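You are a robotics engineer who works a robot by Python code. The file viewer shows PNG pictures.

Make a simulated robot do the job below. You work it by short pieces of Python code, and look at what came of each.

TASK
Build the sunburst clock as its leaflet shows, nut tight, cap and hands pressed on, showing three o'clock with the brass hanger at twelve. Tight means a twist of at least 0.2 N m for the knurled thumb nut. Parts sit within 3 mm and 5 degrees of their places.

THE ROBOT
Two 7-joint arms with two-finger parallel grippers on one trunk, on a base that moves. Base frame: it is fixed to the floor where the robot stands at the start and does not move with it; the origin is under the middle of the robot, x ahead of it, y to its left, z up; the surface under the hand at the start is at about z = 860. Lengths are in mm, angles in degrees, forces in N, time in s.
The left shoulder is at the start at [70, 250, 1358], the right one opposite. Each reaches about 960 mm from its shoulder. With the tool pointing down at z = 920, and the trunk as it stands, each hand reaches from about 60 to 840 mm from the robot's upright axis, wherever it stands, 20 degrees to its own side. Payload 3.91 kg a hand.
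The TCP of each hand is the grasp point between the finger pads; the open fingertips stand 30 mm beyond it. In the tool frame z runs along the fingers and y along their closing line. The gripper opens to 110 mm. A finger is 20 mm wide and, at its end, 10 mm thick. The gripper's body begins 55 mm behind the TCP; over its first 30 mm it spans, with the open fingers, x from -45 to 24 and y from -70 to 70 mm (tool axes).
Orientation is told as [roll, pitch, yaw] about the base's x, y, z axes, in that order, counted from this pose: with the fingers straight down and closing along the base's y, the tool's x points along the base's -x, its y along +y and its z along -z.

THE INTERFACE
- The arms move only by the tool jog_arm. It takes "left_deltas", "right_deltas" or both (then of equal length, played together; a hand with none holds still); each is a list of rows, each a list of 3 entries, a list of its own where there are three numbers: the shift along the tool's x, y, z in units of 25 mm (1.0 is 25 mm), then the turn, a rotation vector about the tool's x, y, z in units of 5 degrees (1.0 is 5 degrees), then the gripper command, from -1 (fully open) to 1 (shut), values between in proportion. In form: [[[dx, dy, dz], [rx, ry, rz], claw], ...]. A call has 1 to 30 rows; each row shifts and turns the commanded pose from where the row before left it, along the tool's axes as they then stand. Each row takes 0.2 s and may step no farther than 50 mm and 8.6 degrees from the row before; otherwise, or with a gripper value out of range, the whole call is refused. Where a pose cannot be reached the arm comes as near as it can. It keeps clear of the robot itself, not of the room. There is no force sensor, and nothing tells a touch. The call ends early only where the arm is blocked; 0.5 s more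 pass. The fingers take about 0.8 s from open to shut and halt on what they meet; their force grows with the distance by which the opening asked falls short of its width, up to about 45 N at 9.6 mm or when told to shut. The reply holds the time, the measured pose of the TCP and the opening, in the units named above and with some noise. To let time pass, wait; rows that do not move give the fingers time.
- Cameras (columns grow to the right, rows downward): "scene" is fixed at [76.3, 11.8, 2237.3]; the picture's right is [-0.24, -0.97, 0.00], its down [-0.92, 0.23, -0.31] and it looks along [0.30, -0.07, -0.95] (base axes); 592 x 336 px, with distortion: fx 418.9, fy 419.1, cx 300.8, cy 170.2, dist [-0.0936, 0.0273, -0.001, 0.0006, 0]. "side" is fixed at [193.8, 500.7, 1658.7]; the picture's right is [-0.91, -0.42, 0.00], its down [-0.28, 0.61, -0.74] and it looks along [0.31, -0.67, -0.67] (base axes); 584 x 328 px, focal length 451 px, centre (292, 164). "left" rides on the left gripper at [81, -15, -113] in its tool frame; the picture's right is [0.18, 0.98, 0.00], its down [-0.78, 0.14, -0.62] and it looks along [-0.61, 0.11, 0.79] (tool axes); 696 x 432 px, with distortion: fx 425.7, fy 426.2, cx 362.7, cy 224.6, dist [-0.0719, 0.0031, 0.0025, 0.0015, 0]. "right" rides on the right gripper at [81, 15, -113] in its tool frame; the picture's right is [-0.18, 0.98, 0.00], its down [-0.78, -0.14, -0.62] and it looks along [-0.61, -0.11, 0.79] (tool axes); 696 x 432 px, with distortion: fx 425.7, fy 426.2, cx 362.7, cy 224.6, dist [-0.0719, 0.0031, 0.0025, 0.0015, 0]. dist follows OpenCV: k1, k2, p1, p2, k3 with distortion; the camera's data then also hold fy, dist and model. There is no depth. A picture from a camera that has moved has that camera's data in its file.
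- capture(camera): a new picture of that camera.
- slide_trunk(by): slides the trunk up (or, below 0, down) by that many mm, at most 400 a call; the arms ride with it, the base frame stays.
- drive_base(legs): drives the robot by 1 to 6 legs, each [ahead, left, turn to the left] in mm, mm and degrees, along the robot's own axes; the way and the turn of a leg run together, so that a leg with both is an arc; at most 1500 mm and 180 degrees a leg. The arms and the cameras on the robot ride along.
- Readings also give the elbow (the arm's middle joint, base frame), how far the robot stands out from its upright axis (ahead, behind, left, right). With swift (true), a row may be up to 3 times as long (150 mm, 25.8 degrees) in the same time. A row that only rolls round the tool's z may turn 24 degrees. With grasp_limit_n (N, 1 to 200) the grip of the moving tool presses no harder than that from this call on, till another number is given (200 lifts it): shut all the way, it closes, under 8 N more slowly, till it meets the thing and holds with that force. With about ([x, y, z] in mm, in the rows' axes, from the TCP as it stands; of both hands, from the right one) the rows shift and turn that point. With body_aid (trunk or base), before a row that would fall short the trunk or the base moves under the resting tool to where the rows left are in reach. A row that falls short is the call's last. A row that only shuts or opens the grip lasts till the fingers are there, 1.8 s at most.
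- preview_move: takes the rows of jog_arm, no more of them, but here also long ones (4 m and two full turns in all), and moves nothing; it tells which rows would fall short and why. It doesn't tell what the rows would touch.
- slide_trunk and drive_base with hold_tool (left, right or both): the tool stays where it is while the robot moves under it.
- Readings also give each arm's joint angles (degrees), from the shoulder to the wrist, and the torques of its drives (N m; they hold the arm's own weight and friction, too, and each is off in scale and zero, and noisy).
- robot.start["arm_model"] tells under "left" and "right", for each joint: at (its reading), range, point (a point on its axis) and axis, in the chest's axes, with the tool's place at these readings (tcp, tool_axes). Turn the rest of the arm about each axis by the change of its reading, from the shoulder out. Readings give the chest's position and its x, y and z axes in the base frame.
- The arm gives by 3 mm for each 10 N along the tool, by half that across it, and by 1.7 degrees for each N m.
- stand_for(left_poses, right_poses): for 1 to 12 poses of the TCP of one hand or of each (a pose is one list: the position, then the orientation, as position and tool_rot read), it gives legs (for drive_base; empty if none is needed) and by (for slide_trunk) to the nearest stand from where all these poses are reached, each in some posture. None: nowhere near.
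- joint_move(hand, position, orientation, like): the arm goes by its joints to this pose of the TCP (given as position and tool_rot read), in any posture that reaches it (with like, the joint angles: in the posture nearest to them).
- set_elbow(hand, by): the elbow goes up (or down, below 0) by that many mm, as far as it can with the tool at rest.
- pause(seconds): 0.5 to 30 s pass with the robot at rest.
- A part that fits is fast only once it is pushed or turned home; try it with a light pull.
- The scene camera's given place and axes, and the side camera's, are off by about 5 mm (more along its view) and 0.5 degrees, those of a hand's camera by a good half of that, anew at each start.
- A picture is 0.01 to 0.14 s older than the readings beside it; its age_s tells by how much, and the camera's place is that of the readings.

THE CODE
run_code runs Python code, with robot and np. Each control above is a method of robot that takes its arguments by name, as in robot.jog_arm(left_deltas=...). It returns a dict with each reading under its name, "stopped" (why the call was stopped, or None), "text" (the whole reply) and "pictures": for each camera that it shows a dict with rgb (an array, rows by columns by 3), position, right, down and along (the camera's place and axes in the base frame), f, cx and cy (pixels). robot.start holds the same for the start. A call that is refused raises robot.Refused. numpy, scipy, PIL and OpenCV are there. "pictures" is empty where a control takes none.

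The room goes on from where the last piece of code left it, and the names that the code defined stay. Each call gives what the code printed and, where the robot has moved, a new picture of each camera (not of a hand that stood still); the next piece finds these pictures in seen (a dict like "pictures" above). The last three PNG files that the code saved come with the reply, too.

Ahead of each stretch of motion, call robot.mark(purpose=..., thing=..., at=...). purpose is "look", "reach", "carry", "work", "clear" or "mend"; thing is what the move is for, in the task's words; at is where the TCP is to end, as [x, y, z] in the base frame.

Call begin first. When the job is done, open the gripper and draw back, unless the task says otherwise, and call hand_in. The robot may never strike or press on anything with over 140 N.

Request:
begin()

```text
The code runs in /workdir/runs/start0.
time: 0.0
left_position: [566.6, 175.6, 1140.3]
left_tool_rot: [0.0, 0.0, 0.0]
left_opening: 110.0
left_joint angles: [74.3, 40.0, -73.3, 105.6, -100.1, 99.3, -117.0]
left_joint torques: [21.67, 0.47, 12.31, -1.9, 0.09, -0.02, 0.23]
left_elbow: [378.3, 492.7, 1278.5]
right_position: [466.5, -339.9, 1194.6]
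right_tool_rot: [-0.1, 0.1, 0.1]
right_opening: 109.8
right_joint angles: [-26.0, 146.6, 5.7, 123.0, 127.9, -42.6, 33.0]
right_joint torques: [14.14, 6.09, 3.2, -4.86, 0.09, -0.27, 0.02]
right_elbow: [234.9, -469.3, 1650.3]
trunk travel left (down, up): [-793.0, 147.0]
robot x, y, heading: [-1.7, 0.1, 0.0]
stands out: [619.0, 290.0, 570.0, 550.0]
chest position: [4.4, 0.3, 1356.8]
chest axes: [[1.0, 0.0, -0.0036], [0.0, 1.0, 0.0002], [0.0036, -0.0002, 1.0]]
at 0 s; pictures: scene, right, left, side
```

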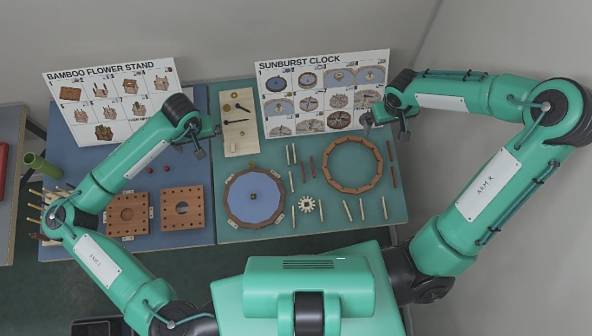

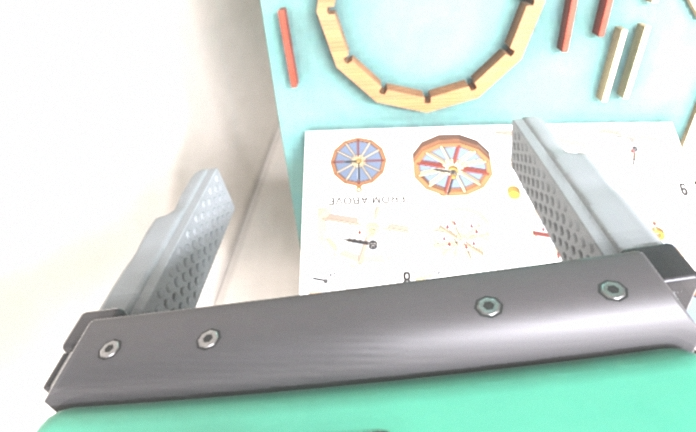

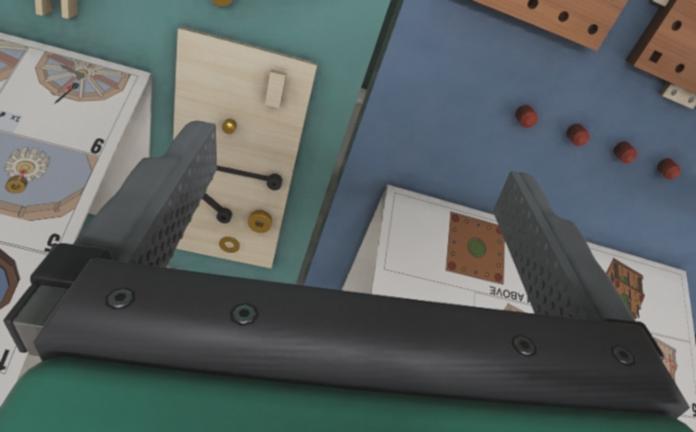

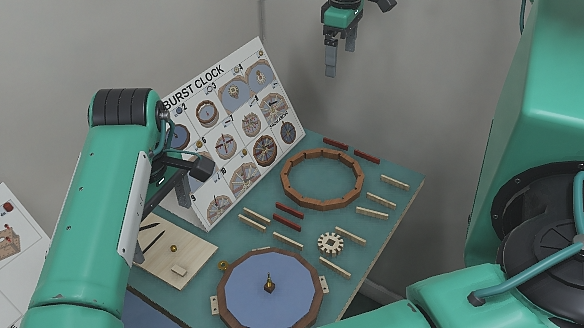

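```python
from PIL import Image
import cv2, os
print(robot.start.keys())
print(robot.start['text'])
P=robot.start['pictures']
for k,v in P.items():
    print(k,{a:(b if a!='rgb' else b.shape) for a,b in v.items()})
def save(name,img,box=None,s=1):
    im=Image.fromarray(img)
    if box: im=im.crop(box)
    im=im.resize((int(im.width*s),int(im.height*s)),Image.LANCZOS)
    im.save(name)
save('a.png',P['scene']['rgb'],(245,40,405,145),8)
save('b.png',P['scene']['rgb'],(200,80,420,250),6)
save('c.png',P['side']['rgb'],(120,20,440,328),4)
print(robot.start['arm_model'])
```

```text
dict_keys(['stopped', 'text', 'time', 'left_position', 'left_tool_rot', 'left_opening', 'left_joint angles', 'left_joint torques', 'left_elbow', 'right_position', 'right_tool_rot', 'right_opening', 'right_joint angles', 'right_joint torques', 'right_elbow', 'trunk travel left (down, up)', 'robot x, y, heading', 'stands out', 'chest position', 'chest axes', 'pictures', 'arm_model'])
time: 0.0
left_position: [566.6, 175.6, 1140.3]
left_tool_rot: [0.0, 0.0, 0.0]
left_opening: 110.0
left_joint angles: [74.3, 40.0, -73.3, 105.6, -100.1, 99.3, -117.0]
left_joint torques: [21.67, 0.47, 12.31, -1.9, 0.09, -0.02, 0.23]
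left_elbow: [378.3, 492.7, 1278.5]
right_position: [466.5, -339.9, 1194.6]
right_tool_rot: [-0.1, 0.1, 0.1]
right_opening: 109.8
right_joint angles: [-26.0, 146.6, 5.7, 123.0, 127.9, -42.6, 33.0]
right_joint torques: [14.14, 6.09, 3.2, -4.86, 0.09, -0.27, 0.02]
right_elbow: [234.9, -469.3, 1650.3]
trunk travel left (down, up): [-793.0, 147.0]
robot x, y, heading: [-1.7, 0.1, 0.0]
stands out: [619.0, 290.0, 570.0, 550.0]
chest position: [4.4, 0.3, 1356.8]
chest axes: [[1.0, 0.0, -0.0036], [0.0, 1.0, 0.0002], [0.0036, -0.0002, 1.0]]
scene {'position': array([  76.3,   11.8, 2237.3]), 'right': array([-0.2396, -0.9709,  0.    ]), 'down': array([-0.9237,  0.228 , -0.3079]), 'along': array([ 0.2989, -0.0738, -0.9514]), 'f': 418.9, 'cx': 300.8, 'cy': 170.2, 'fy': 419.1, 'dist': array([-0.0936,  0.0273, -0.001 ,  0.0006,  0.    ]), 'model': 'radial', 'age_s': 0.035, 'rgb': (336, 592, 3)}
right {'position': array([ 386.9, -325.7, 1306.8]), 'right': array([1.786e-01, 9.839e-01, 3.000e-04]), 'down': array([ 0.7765, -0.1411,  0.6142]), 'along': array([ 0.6043, -0.1094, -0.7892]), 'f': 425.7, 'cx': 362.7, 'cy': 224.6, 'fy': 426.2, 'dist': array([-0.0719,  0.0031,  0.0025,  0.0015,  0.    ]), 'model': 'radial', 'age_s': 0.03, 'rgb': (432, 696, 3)}
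left {'position': array([ 486.7,  161. , 1253.3]), 'right': array([-0.1777,  0.9841,  0.    ]), 'down': array([0.7753, 0.14  , 0.6159]), 'along': array([ 0.6061,  0.1094, -0.7879]), 'f': 425.7, 'cx': 362.7, 'cy': 224.6, 'fy': 426.2, 'dist': array([-0.0719,  0.0031,  0.0025,  0.0015,  0.    ]), 'model': 'radial', 'age_s': 0.04, 'rgb': (432, 696, 3)}
side {'position': array([ 193.8,  500.7, 1658.7]), 'right': array([-0.9062, -0.4229,  0.    ]), 'down': array([-0.2832,  0.607 , -0.7425]), 'along': array([ 0.314 , -0.6729, -0.6698]), 'f': 450.6, 'cx': 292.0, 'cy': 164.0, 'age_s': 0.038, 'rgb': (328, 584, 3)}
{'left': {'at': [74.28, 39.99, -73.26, 105.62, -100.12, 99.28, -116.99], 'range': [[-66.0, 170.0], [-23.0, 147.0], [-147.0, 147.0], [2.0, 144.0], [-164.0, 164.0], [-115.0, 115.0], [-172.0, 172.0]], 'point': [[65.1, 174.7, 0.5], [65.1, 250.3, 0.5], [153.7, 327.4, -24.1], [373.8, 492.7, -79.2], [444.5, 397.0, -63.1], [556.8, 175.7, -21.9], [557.2, 175.7, -76.9]], 'axis': [[0.0, -1.0, 0.0002], [0.2674, 0.0002, 0.9636], [-0.7382, -0.6426, 0.205], [-0.0777, -0.2208, -0.9722], [-0.4465, 0.8796, -0.1641], [0.8912, 0.4536, 0.0063], [-0.007, -0.0002, 1.0]], 'slides': [False, False, False, False, False, False, False], 'tcp': [558.2, 175.7, -211.9], 'tool_axes': [[-1.0, 0.0002, -0.007], [0.0002, 1.0, 0.0002], [0.007, 0.0002, -1.0]]}, 'right': {'at': [-26.04, 146.64, 5.66, 123.02, 127.89, -42.61, 32.98], 'range': [[-66.0, 170.0], [-23.0, 147.0], [-147.0, 147.0], [2.0, 144.0], [-164.0, 164.0], [-115.0, 115.0], [-172.0, 172.0]], 'point': [[65.1, -174.1, 0.6], [65.1, -249.7, 0.6], [108.8, -315.6, 90.9], [229.1, -467.9, 293.7], [313.0, -432.6, 215.4], [457.0, -339.8, 31.1], [457.3, -339.8, -23.9]], 'axis': [[0.0, -1.0, 0.0002], [-0.9001, 0.0001, 0.4357], [0.3639, -0.5497, 0.7519], [0.1496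, 0.8313, 0.5353], [0.5725, 0.3686, -0.7324], [0.5443, -0.8389, 0.0032], [0.0062, 0.0001, -1.0]], 'slides': [False, False, False, False, False, False, False], 'tcp': [458.2, -339.8, -158.9], 'tool_axes': [[-1.0, 0.0, -0.0062], [0.0, 1.0, 0.0001], [0.0062, 0.0001, -1.0]]}}
at 0 s; pictures: a.png, b.png, c.png
```

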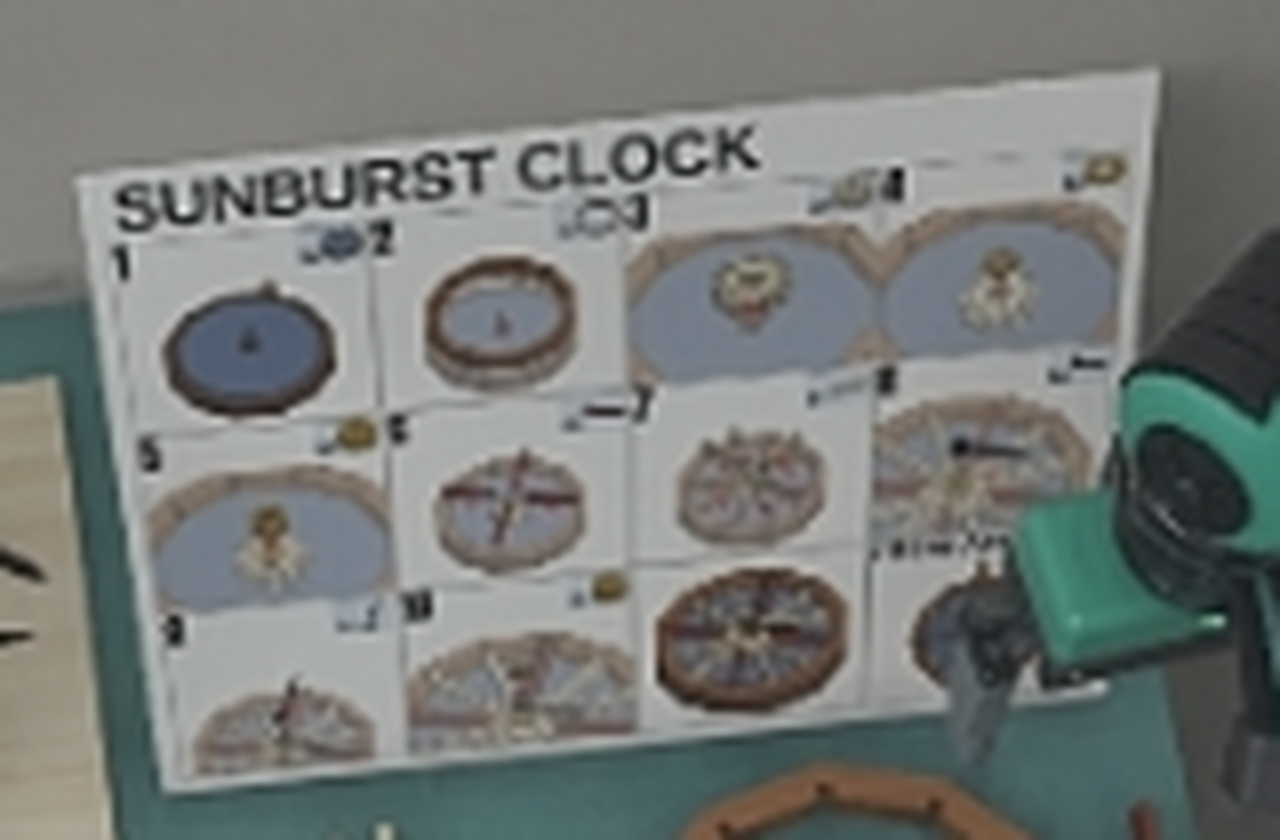

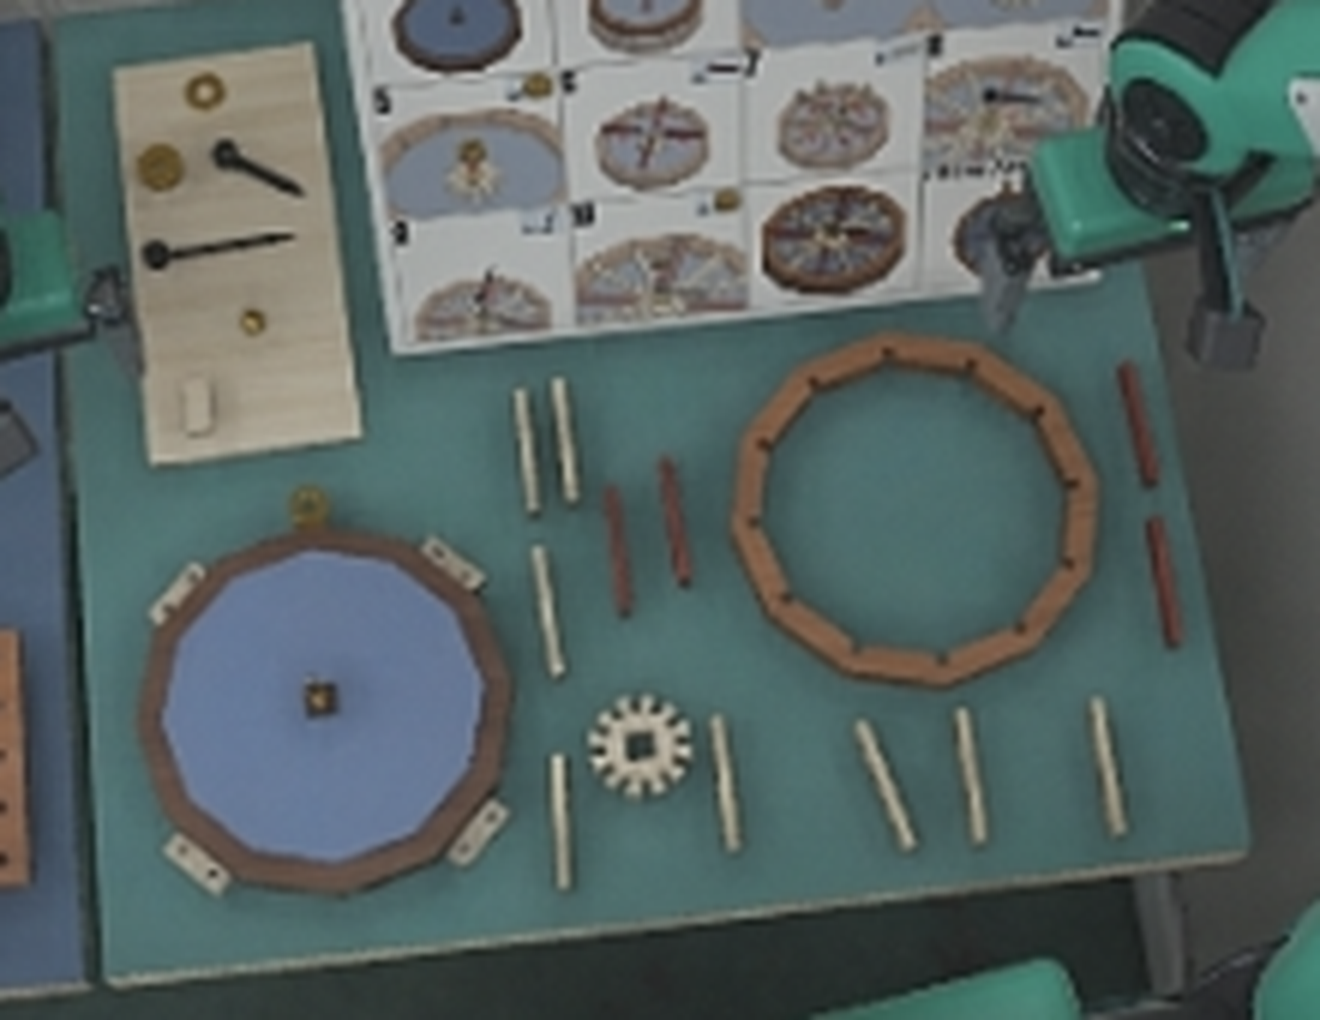

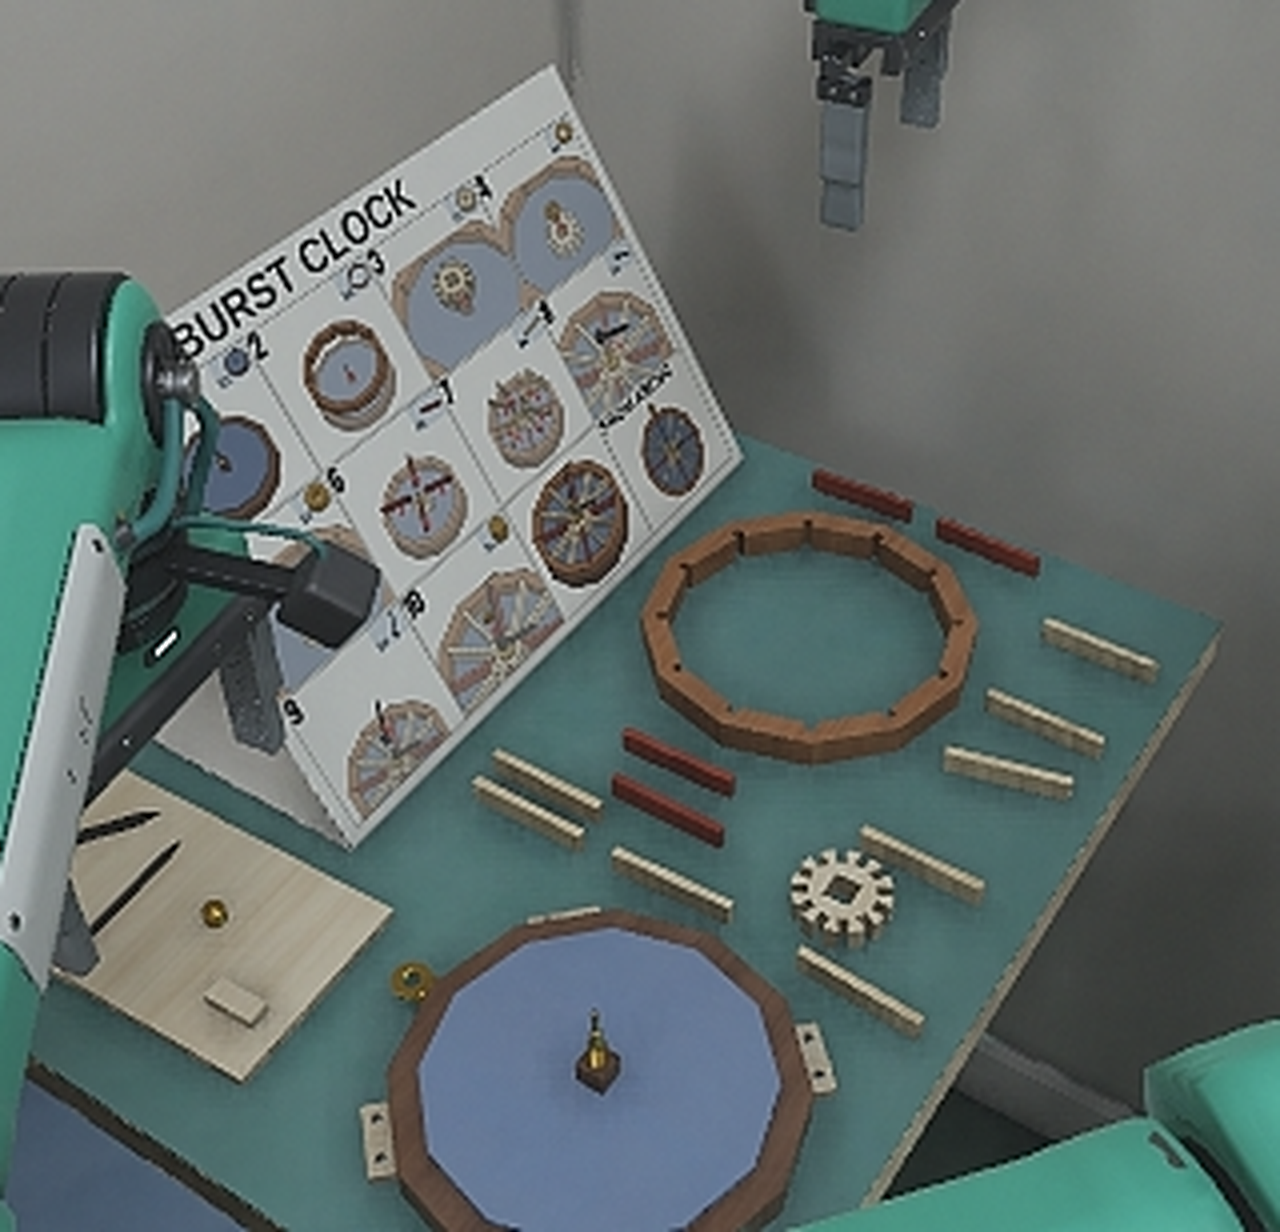

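```python
save('a.png',P['right']['rgb'][::-1,::-1],(0,120,450,432),3.2)
save('b.png',P['left']['rgb'][::-1,::-1],(340,80,696,432),3.5)
save('c.png',P['right']['rgb'][::-1,::-1],(190,180,410,310),7)
```

```text
at 0 s; pictures: a.png, b.png, c.png
```

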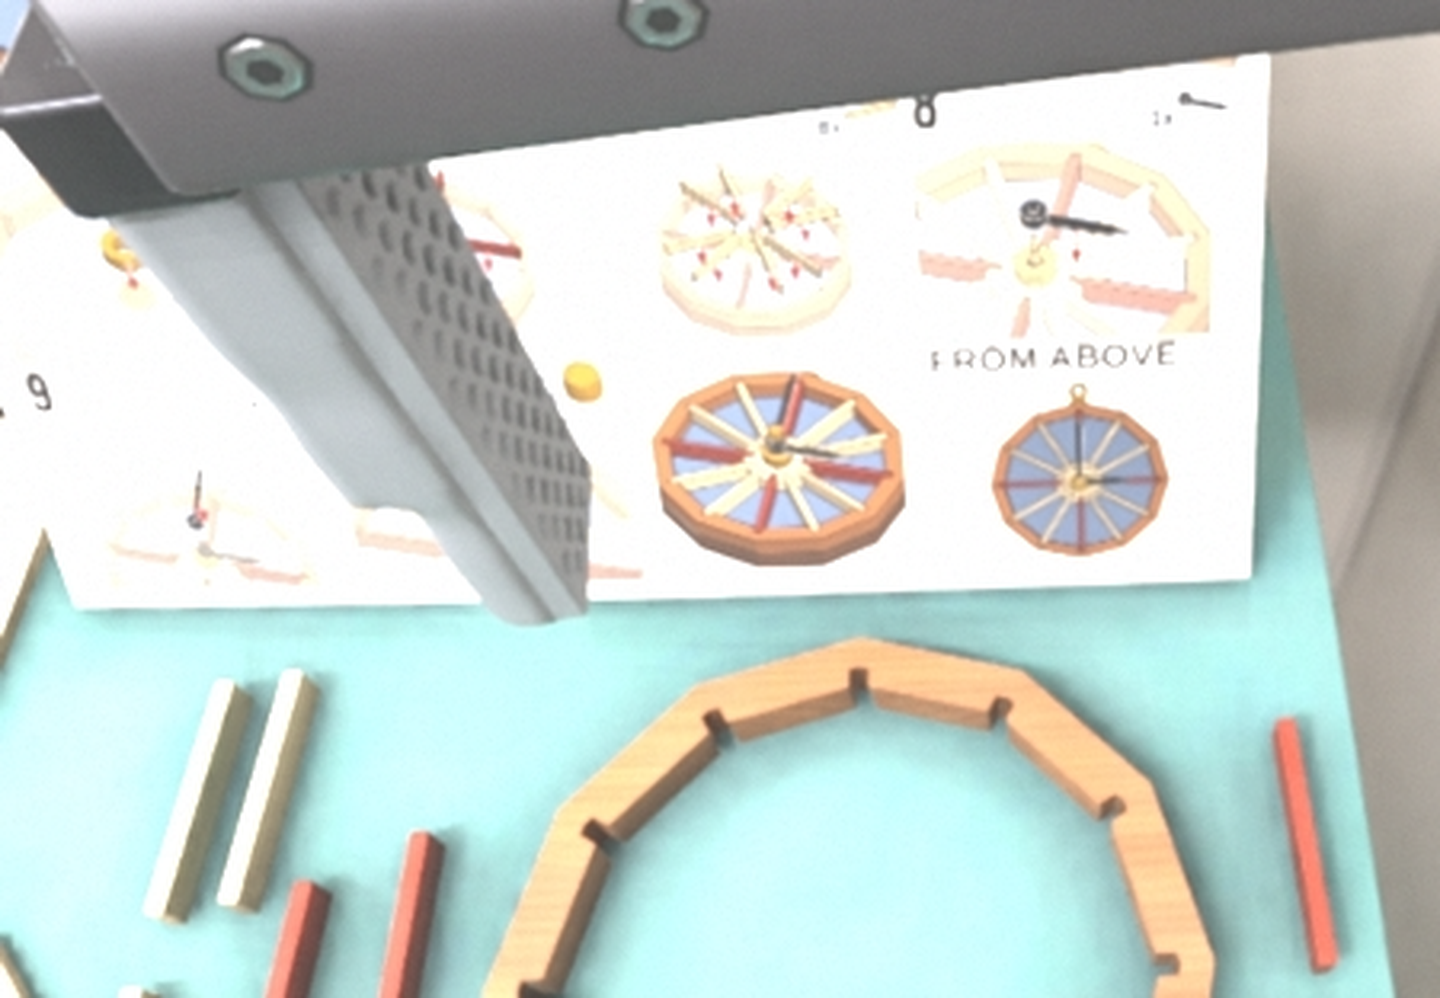

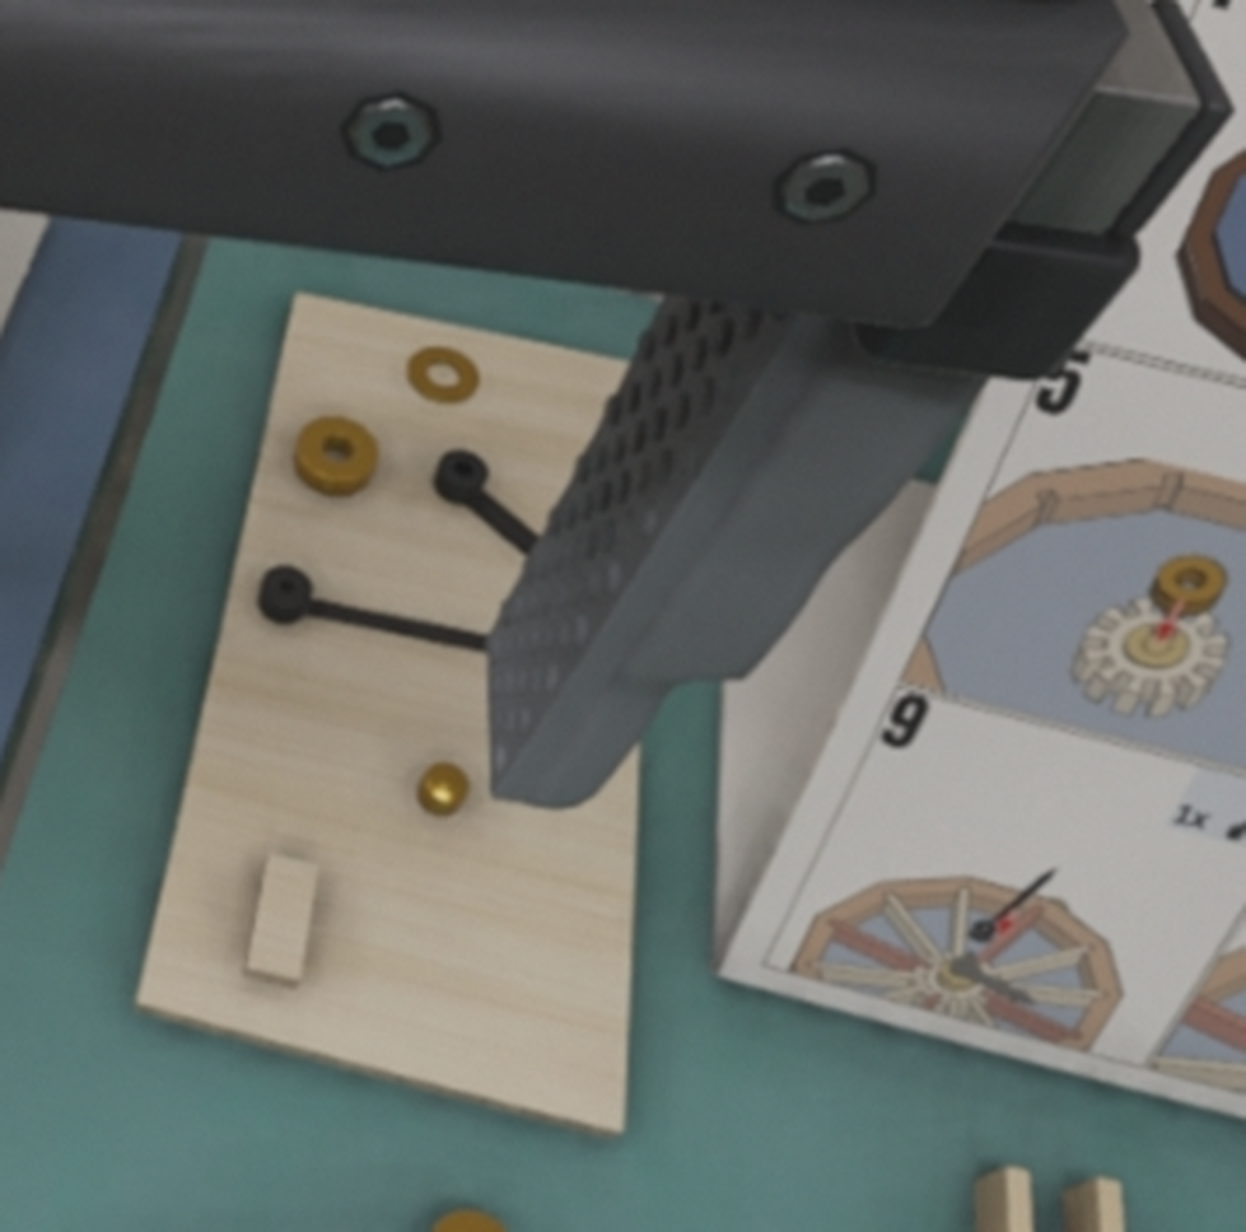

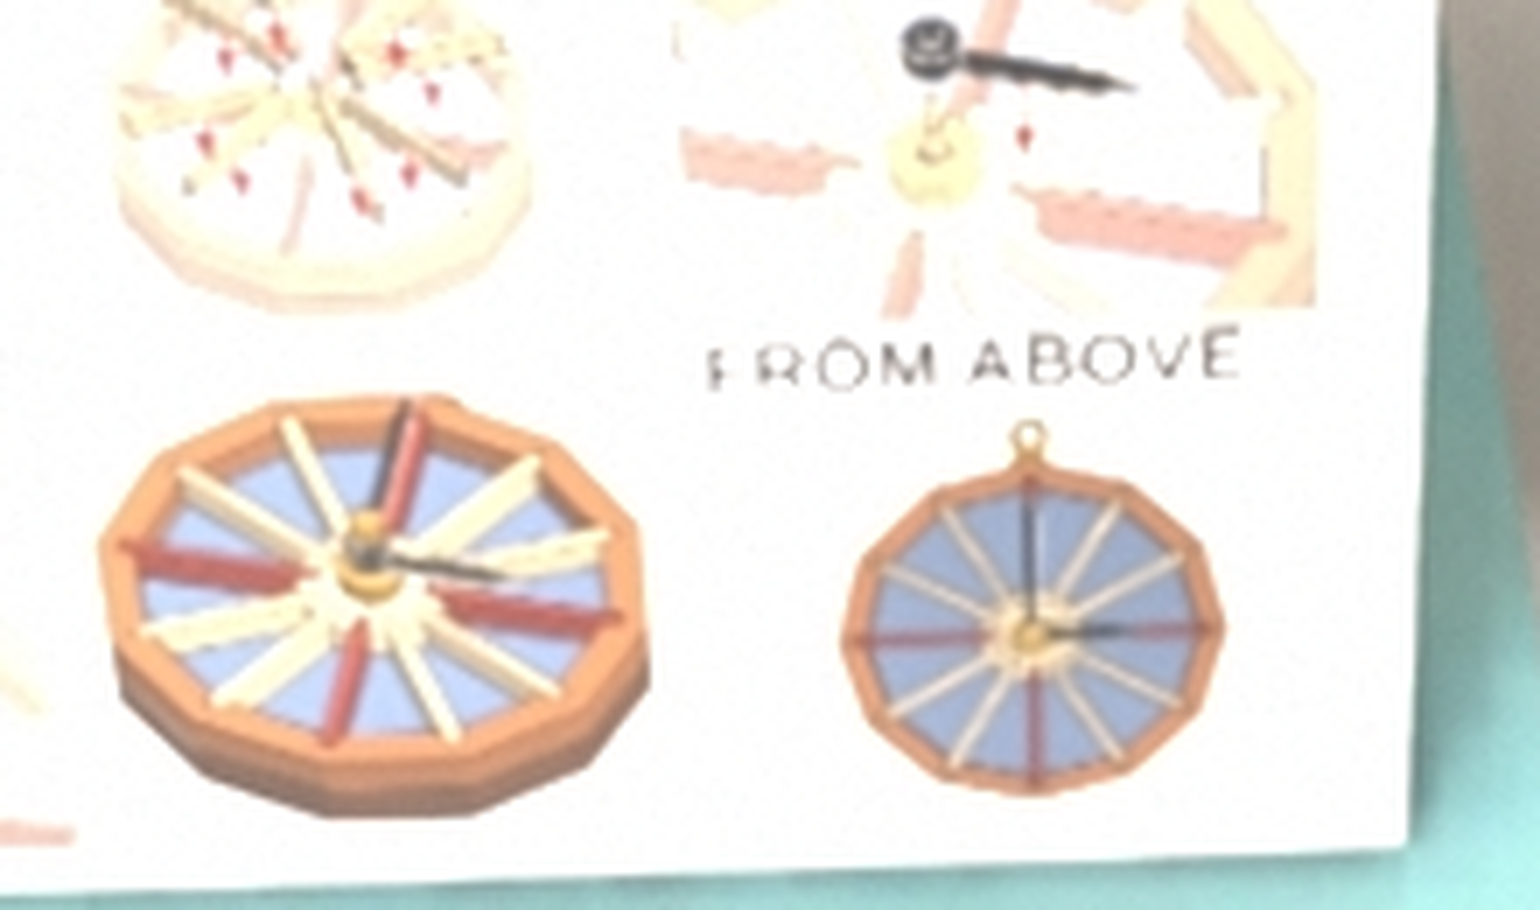

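```python
import time
from scipy.spatial.transform import Rotation as Rot
from scipy.optimize import least_squares
def Kd(c):
    K=np.array([[c['f'],0,c['cx']],[0,c.get('fy',c['f']),c['cy']],[0,0,1.]])
    d=np.array(c.get('dist',np.zeros(5)),float)
    return K,d
def Rc(c):
    M=np.array([c['right'],c['down'],c['along']],float)
    u,s,vt=np.linalg.svd(M); return u@vt
def proj(c,X):
    X=np.atleast_2d(np.array(X,float)); K,d=Kd(c)
    Y=(X-c['position'])@Rc(c).T
    x=Y[:,0]/Y[:,2]; y=Y[:,1]/Y[:,2]; r2=x*x+y*y
    k=1+d[0]*r2+d[1]*r2**2+d[4]*r2**3
    xd=x*k+2*d[2]*x*y+d[3]*(r2+2*x*x); yd=y*k+d[2]*(r2+2*y*y)+2*d[3]*x*y
    return np.stack([K[0,0]*xd+K[0,2],K[1,1]*yd+K[1,2]],1)
def ray(c,uv):
    uv=np.atleast_2d(np.array(uv,float)); K,d=Kd(c)
    n=cv2.undistortPointsIter(uv.reshape(-1,1,2),K,d,None,None,(3,50,1e-10)).reshape(-1,2)
    D=np.c_[n,np.ones(len(n))]@Rc(c)
    return D/np.linalg.norm(D,axis=1)[:,None]
def onz(c,uv,z):
    D=ray(c,uv); t=(z-c['position'][2])/D[:,2]
    return c['position']+D*t[:,None]
def tri(obs):
    A=np.zeros((3,3));b=np.zeros(3)
    for c,uv in obs:
        d=ray(c,uv)[0]; M=np.eye(3)-np.outer(d,d); A+=M; b+=M@c['position']
    X=np.linalg.solve(A,b)
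    return X,[np.round(proj(c,X)[0]-uv,2) for c,uv in obs]
def cap(cam,n=1):
    ims=[];ps=[];rs=[]
    for i in range(n):
        r=robot.capture(camera=cam); c=r['pictures'][cam]; ims.append(c['rgb'].astype(np.float32)); ps.append(c); rs.append(r)
    c=dict(c); c['rgb']=np.clip(np.mean(ims,0)+.5,0,255).astype(np.uint8); c['rgbf']=np.mean(ims,0)
    for k in ('position','right','down','along'): c[k]=np.mean([p[k] for p in ps],0)
    for h in ('left','right'):
        c[h+'_position']=np.mean([r[h+'_position'] for r in rs if h+'_position' in r],0) if h+'_position' in r else None
        c[h+'_tool_rot']=np.mean([r[h+'_tool_rot'] for r in rs if h+'_tool_rot' in r],0) if h+'_tool_rot' in r else None
    c['r']=r
    return c
def ortho(c,x0,x1,y0,y1,z,s=3,interp=cv2.INTER_CUBIC):
    # picture: up = +x, left = +y
    xs=np.arange(x1,x0,-1/s); ys=np.arange(y1,y0,-1/s)
    XX,YY=np.meshgrid(xs,ys,indexing='ij')
    uv=proj(c,np.c_[XX.ravel(),YY.ravel(),np.full(XX.size,z)]).astype(np.float32)
    return cv2.remap(c['rgb'],uv[:,0].reshape(XX.shape),uv[:,1].reshape(XX.shape),interp)
def grid(img,x0,x1,y0,y1,s,step=50):
    img=img.copy()
    for x in np.arange(np.ceil(x0/step)*step,x1,step):
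        r=int(round((x1-x)*s)); cv2.line(img,(0,r),(12,r),(255,255,0),1); cv2.putText(img,str(int(x)),(14,r+4),0,0.45,(255,255,0),1)
        for y in np.arange(np.ceil(y0/step)*step,y1,step):
            cc=int(round((y1-y)*s)); cv2.drawMarker(img,(cc,r),(255,255,0),cv2.MARKER_CROSS,5,1)
    for y in np.arange(np.ceil(y0/step)*step,y1,step):
        cc=int(round((y1-y)*s)); cv2.putText(img,str(int(y)),(cc-12,14),0,0.45,(255,255,0),1)
    return img
t=time.time()
S0=cap('scene',12); D0=cap('side',12); L0=cap('left',6); R0=cap('right',6)
print(time.time()-t, S0['r']['text'])
B=(150,720,-480,220)
Image.fromarray(grid(ortho(S0,*B,860,2),*B,2)).save('a.png')
Image.fromarray(grid(ortho(D0,*B,860,2),*B,2)).save('b.png')
```

```text
30.477755784988403 taken
at 0 s; pictures: a.png, b.png
```

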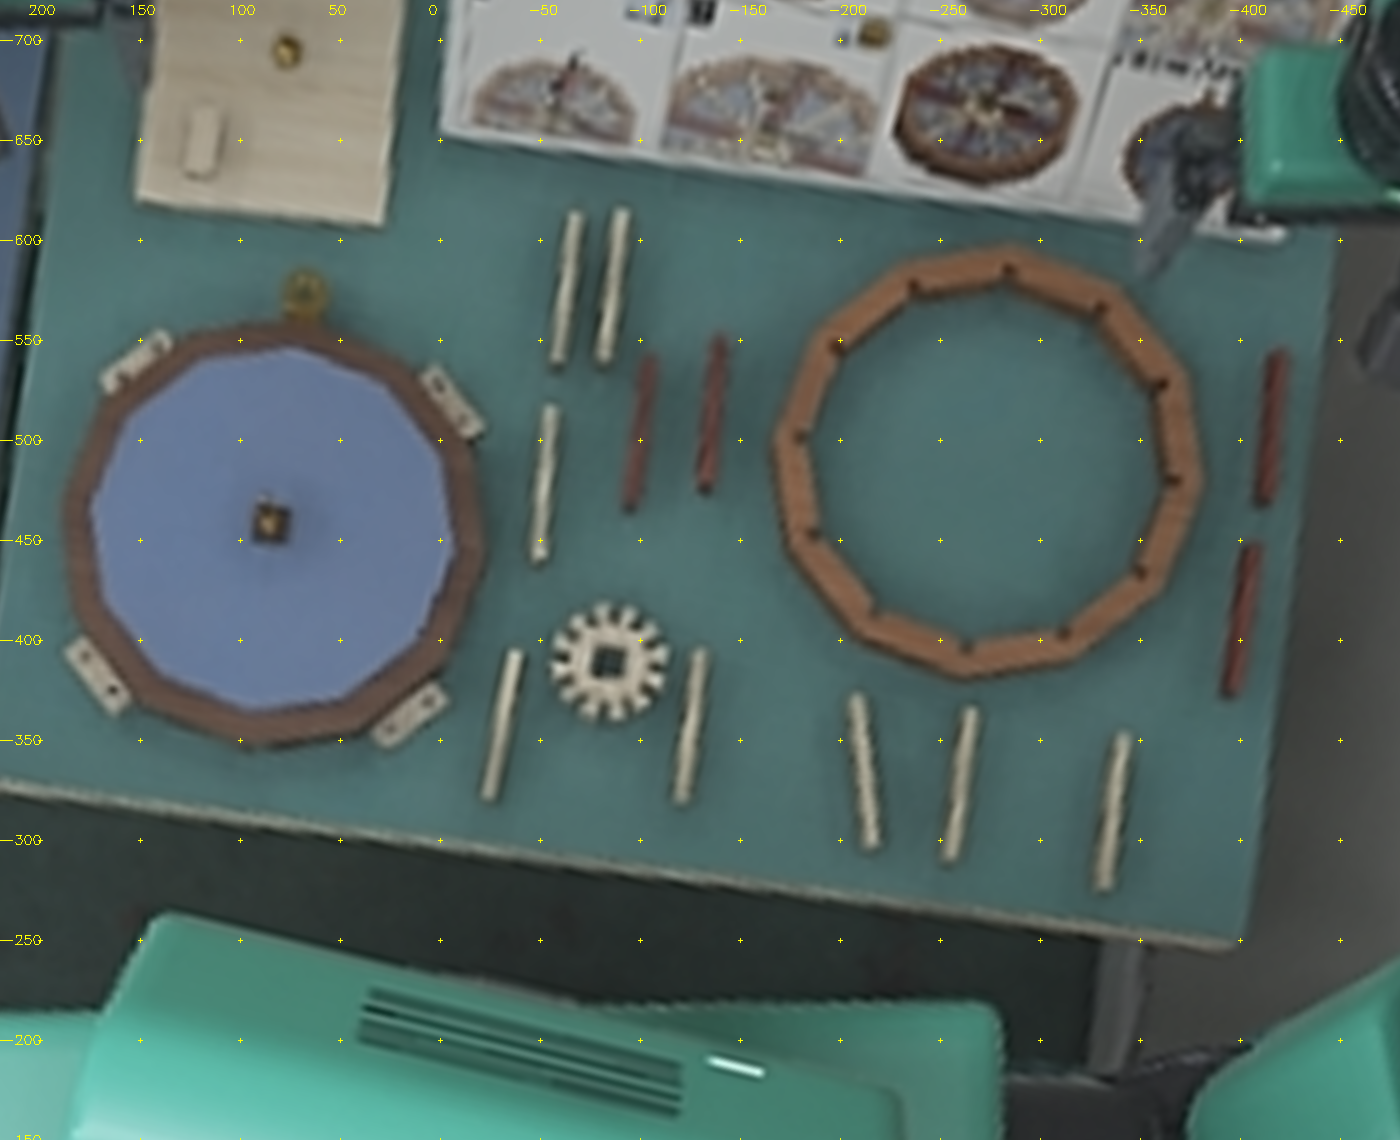

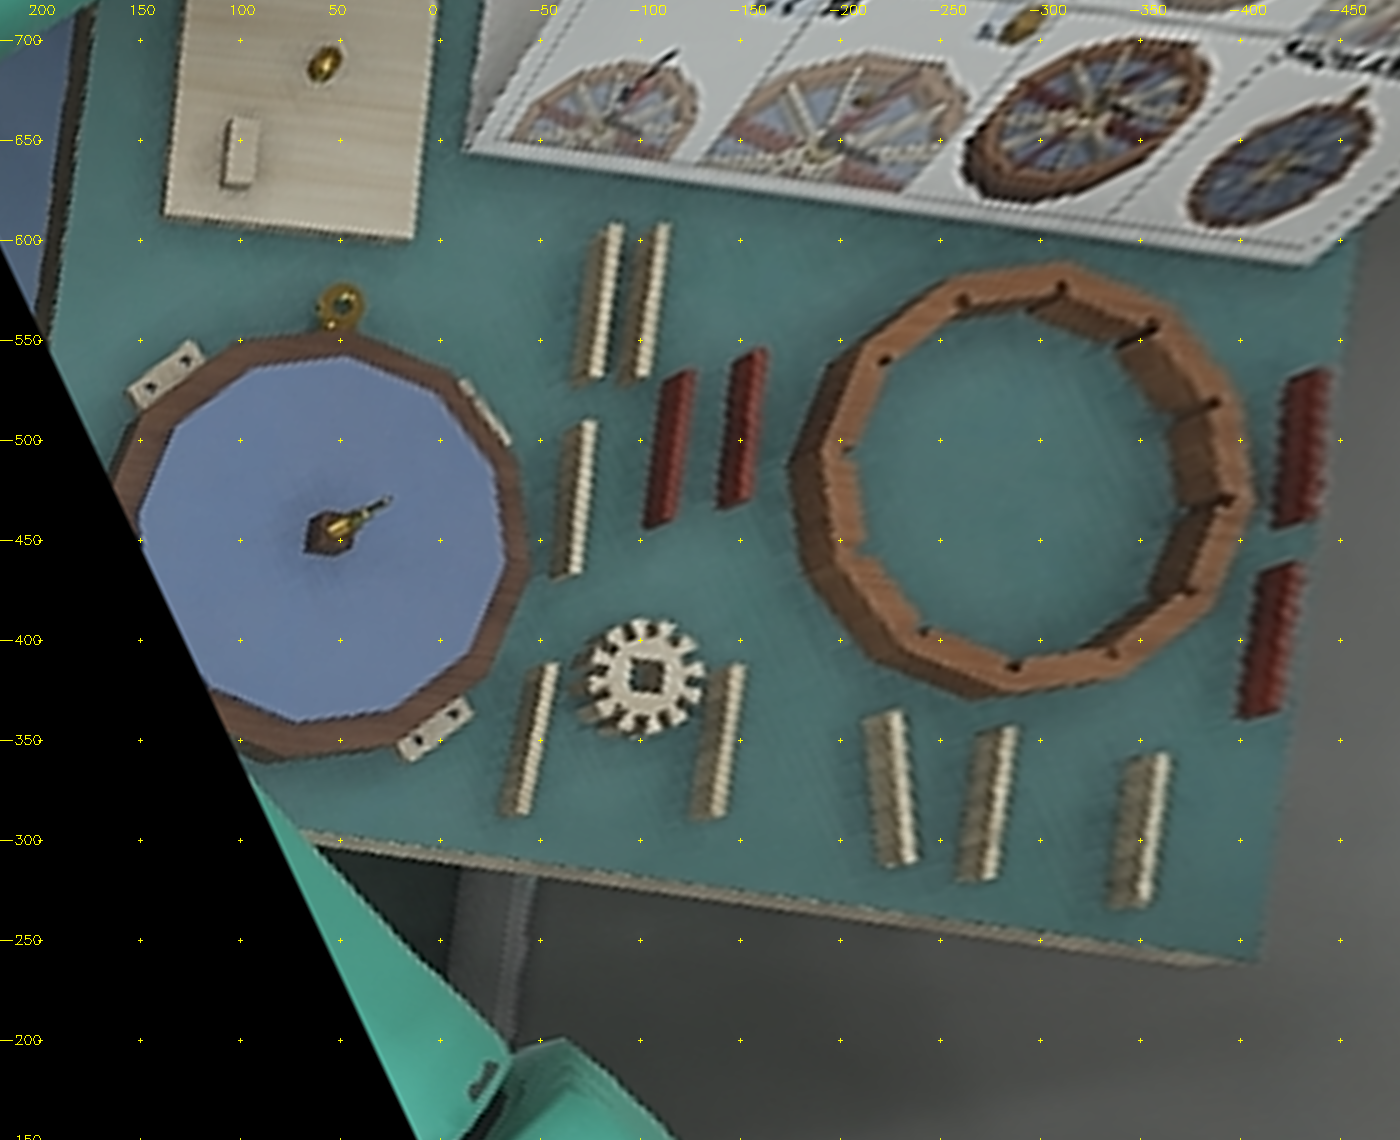

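```python
print(L0['r'].keys())
B=(450,900,-480,220)
Image.fromarray(np.vstack([grid(ortho(L0,*B,860,1.6),*B,1.6),grid(ortho(R0,*B,860,1.6),*B,1.6)])).save('a.png')
save('b.png',D0['rgb'],(200,230,350,328),9)
save('c.png',D0['rgb'],(150,30,310,190),8)
```

```text
dict_keys(['stopped', 'text', 'taken', 'pictures'])
at 0 s; pictures: a.png, b.png, c.png
```

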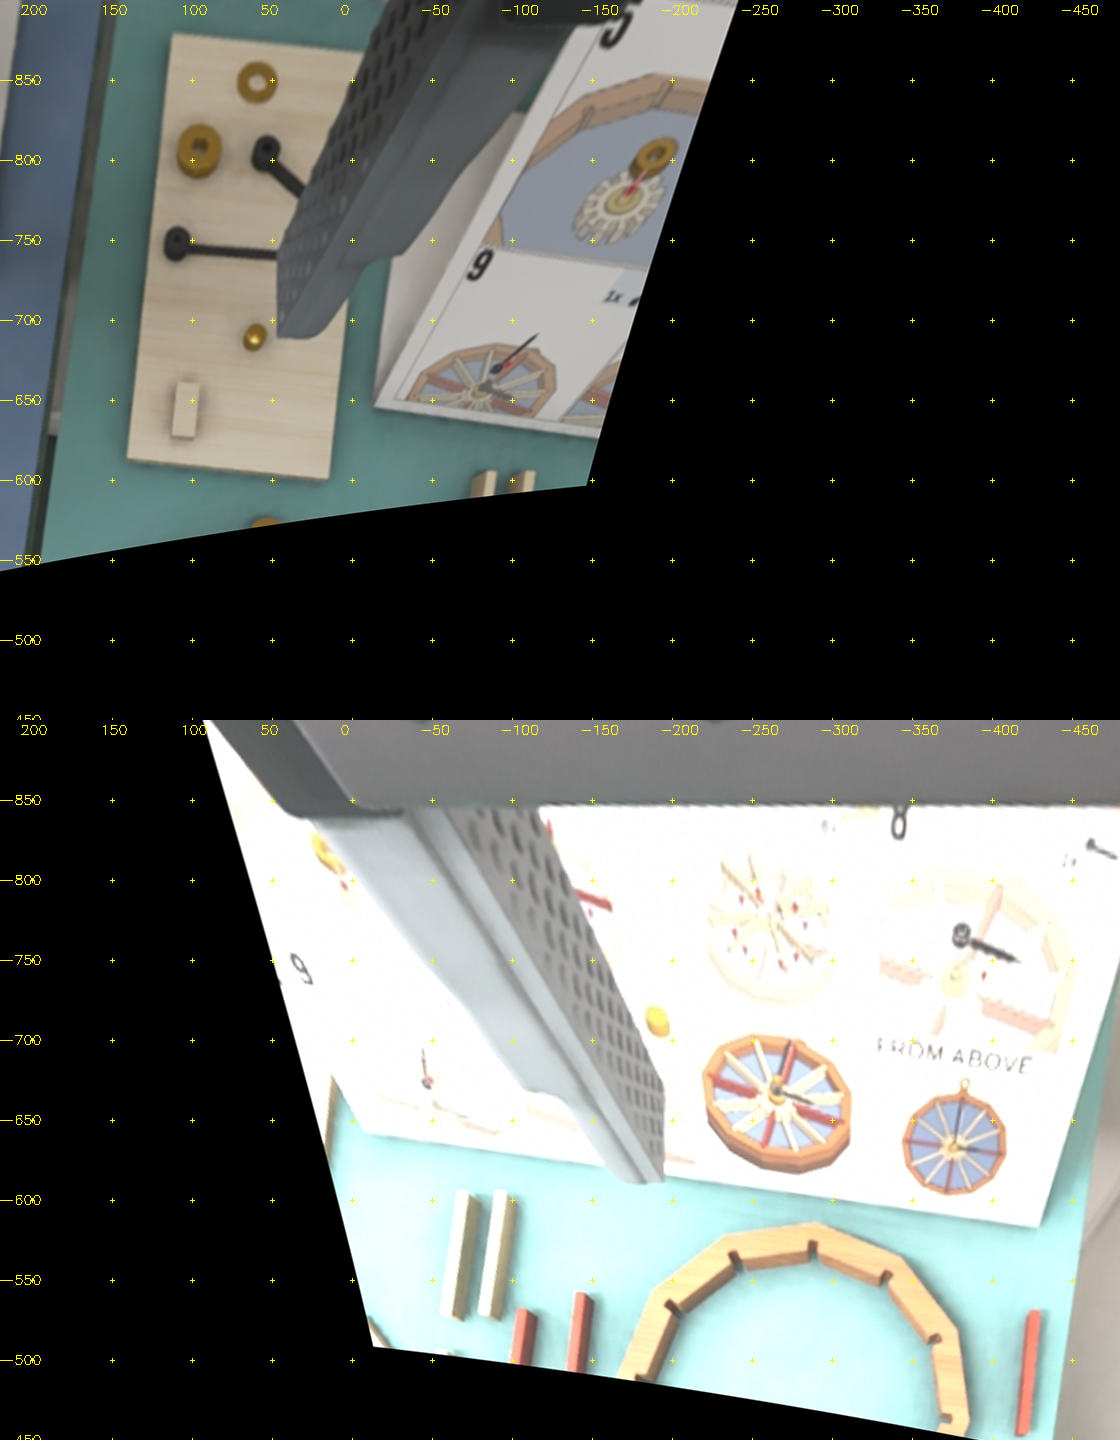

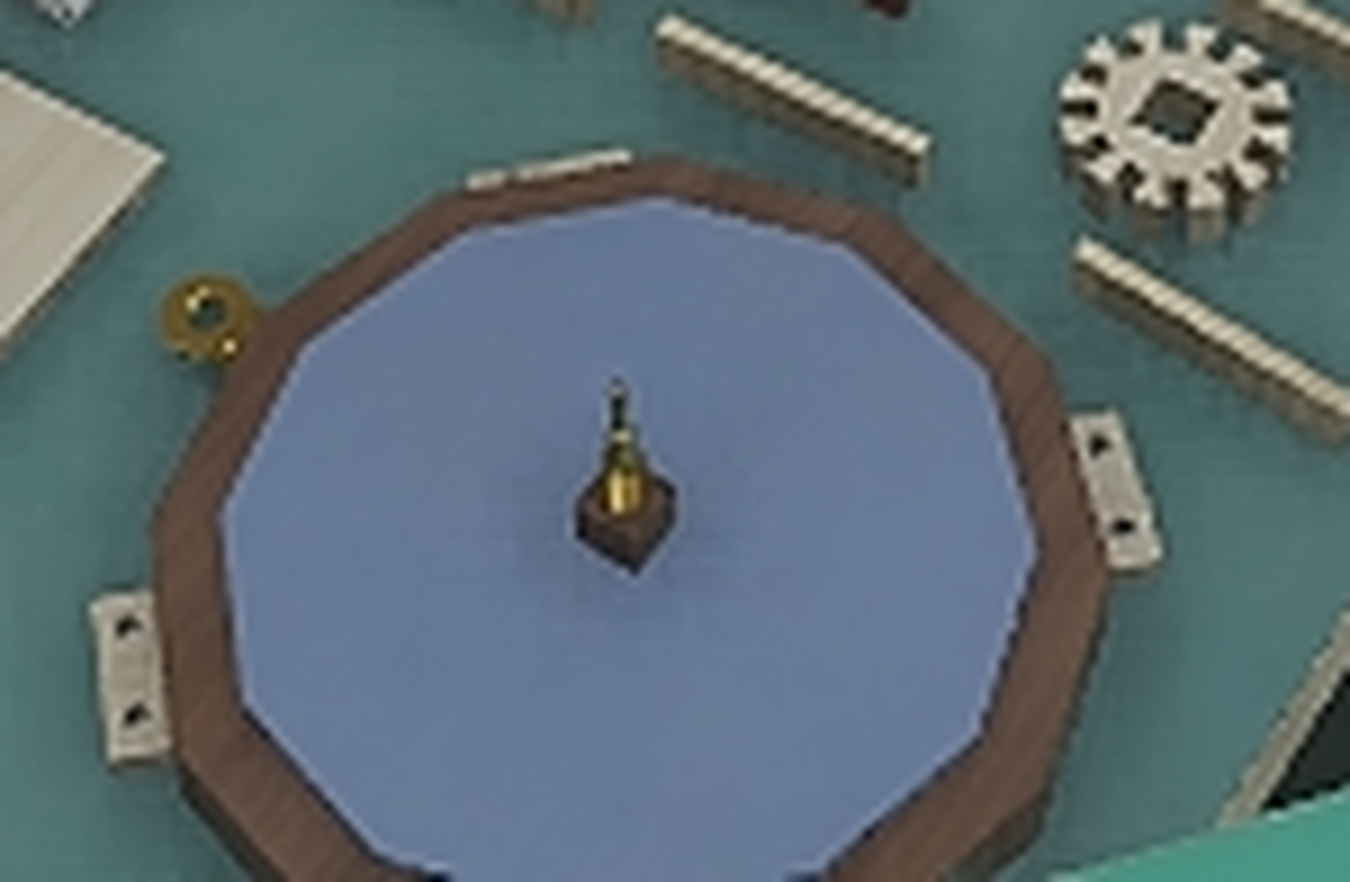

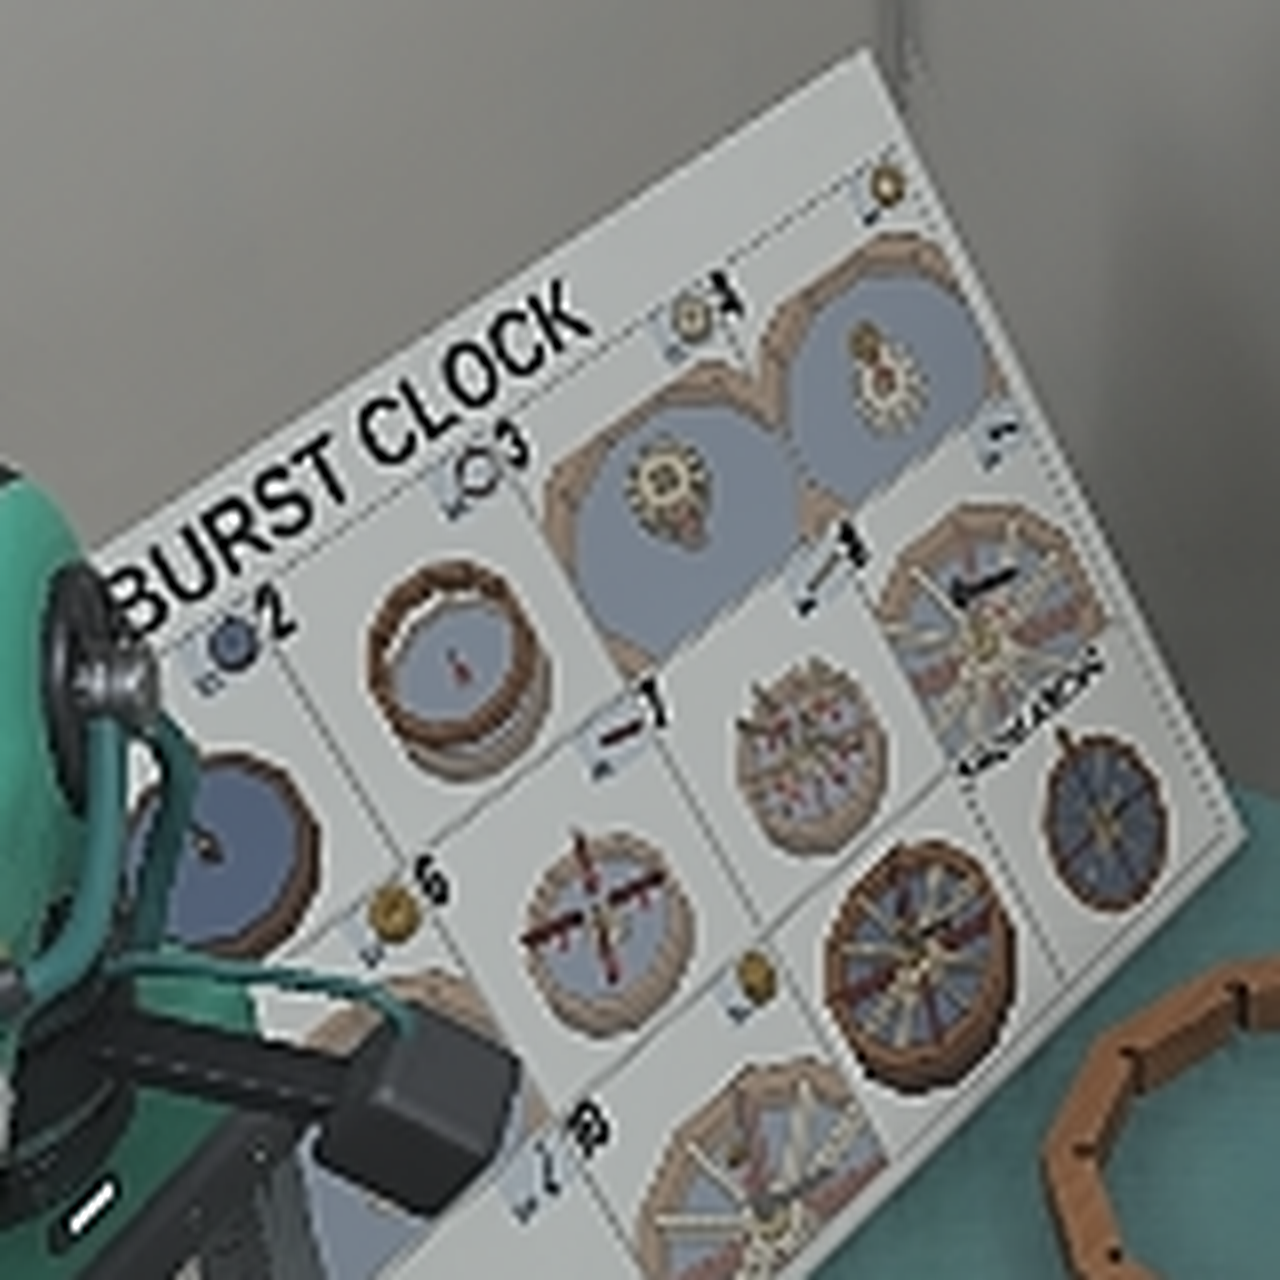

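```python
lp=[[845,60,896,0,0,0],[800,97,896,0,0,0],[798,55,896,0,0,0],[743,110,896,0,0,0],[688,62,896,0,0,0],[450,72,930,0,0,0],[450,72,1000,0,0,0],[845,60,1000,0,0,0]]
rp=[[480,-190,900,0,0,-7],[490,-420,895,0,0,-7],[305,-340,895,0,0,-7],[385,-92,895,0,0,-7],[450,72,920,0,0,-7],[510,65,920,0,0,-7],[450,130,920,0,0,83],[450,160,960,0,0,0],[570,-75,895,0,0,-7]]
r=robot.stand_for(left_poses=lp); print(r['text'])
r=robot.stand_for(right_poses=rp); print(r['text'])
r=robot.stand_for(left_poses=lp,right_poses=rp); print(r['text'])
r=robot.stand_for(right_poses=lp+rp[:3]); print(r['text'])
for i in range(4):
    c=robot.capture(camera='right')['pictures']['right']; print(c['position'],c['along'],c['right'],c['age_s'])
print([m for m in dir(robot) if not m.startswith('_')])
```

```text
legs: [[225.0, 0.0, 0.0]]
by: 0.0
legs: []
by: 0.0
legs: [[225.0, 75.0, 0.0], [0.0, 0.0, -15.0]]
by: 0.0
legs: [[225.0, 150.0, 0.0]]
by: 0.0
[ 386.9 -325.7 1306.8] [ 0.6043 -0.1094 -0.7892] [1.786e-01 9.839e-01 3.000e-04] 0.03
[ 386.9 -325.7 1306.8] [ 0.6043 -0.1094 -0.7892] [1.786e-01 9.839e-01 3.000e-04] 0.03
[ 386.9 -325.7 1306.8] [ 0.6043 -0.1094 -0.7892] [1.786e-01 9.839e-01 3.000e-04] 0.03
[ 386.9 -325.7 1306.8] [ 0.6043 -0.1094 -0.7892] [1.786e-01 9.839e-01 3.000e-04] 0.03
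['Refused', 'start']
at 0 s; pictures: scene, side
```

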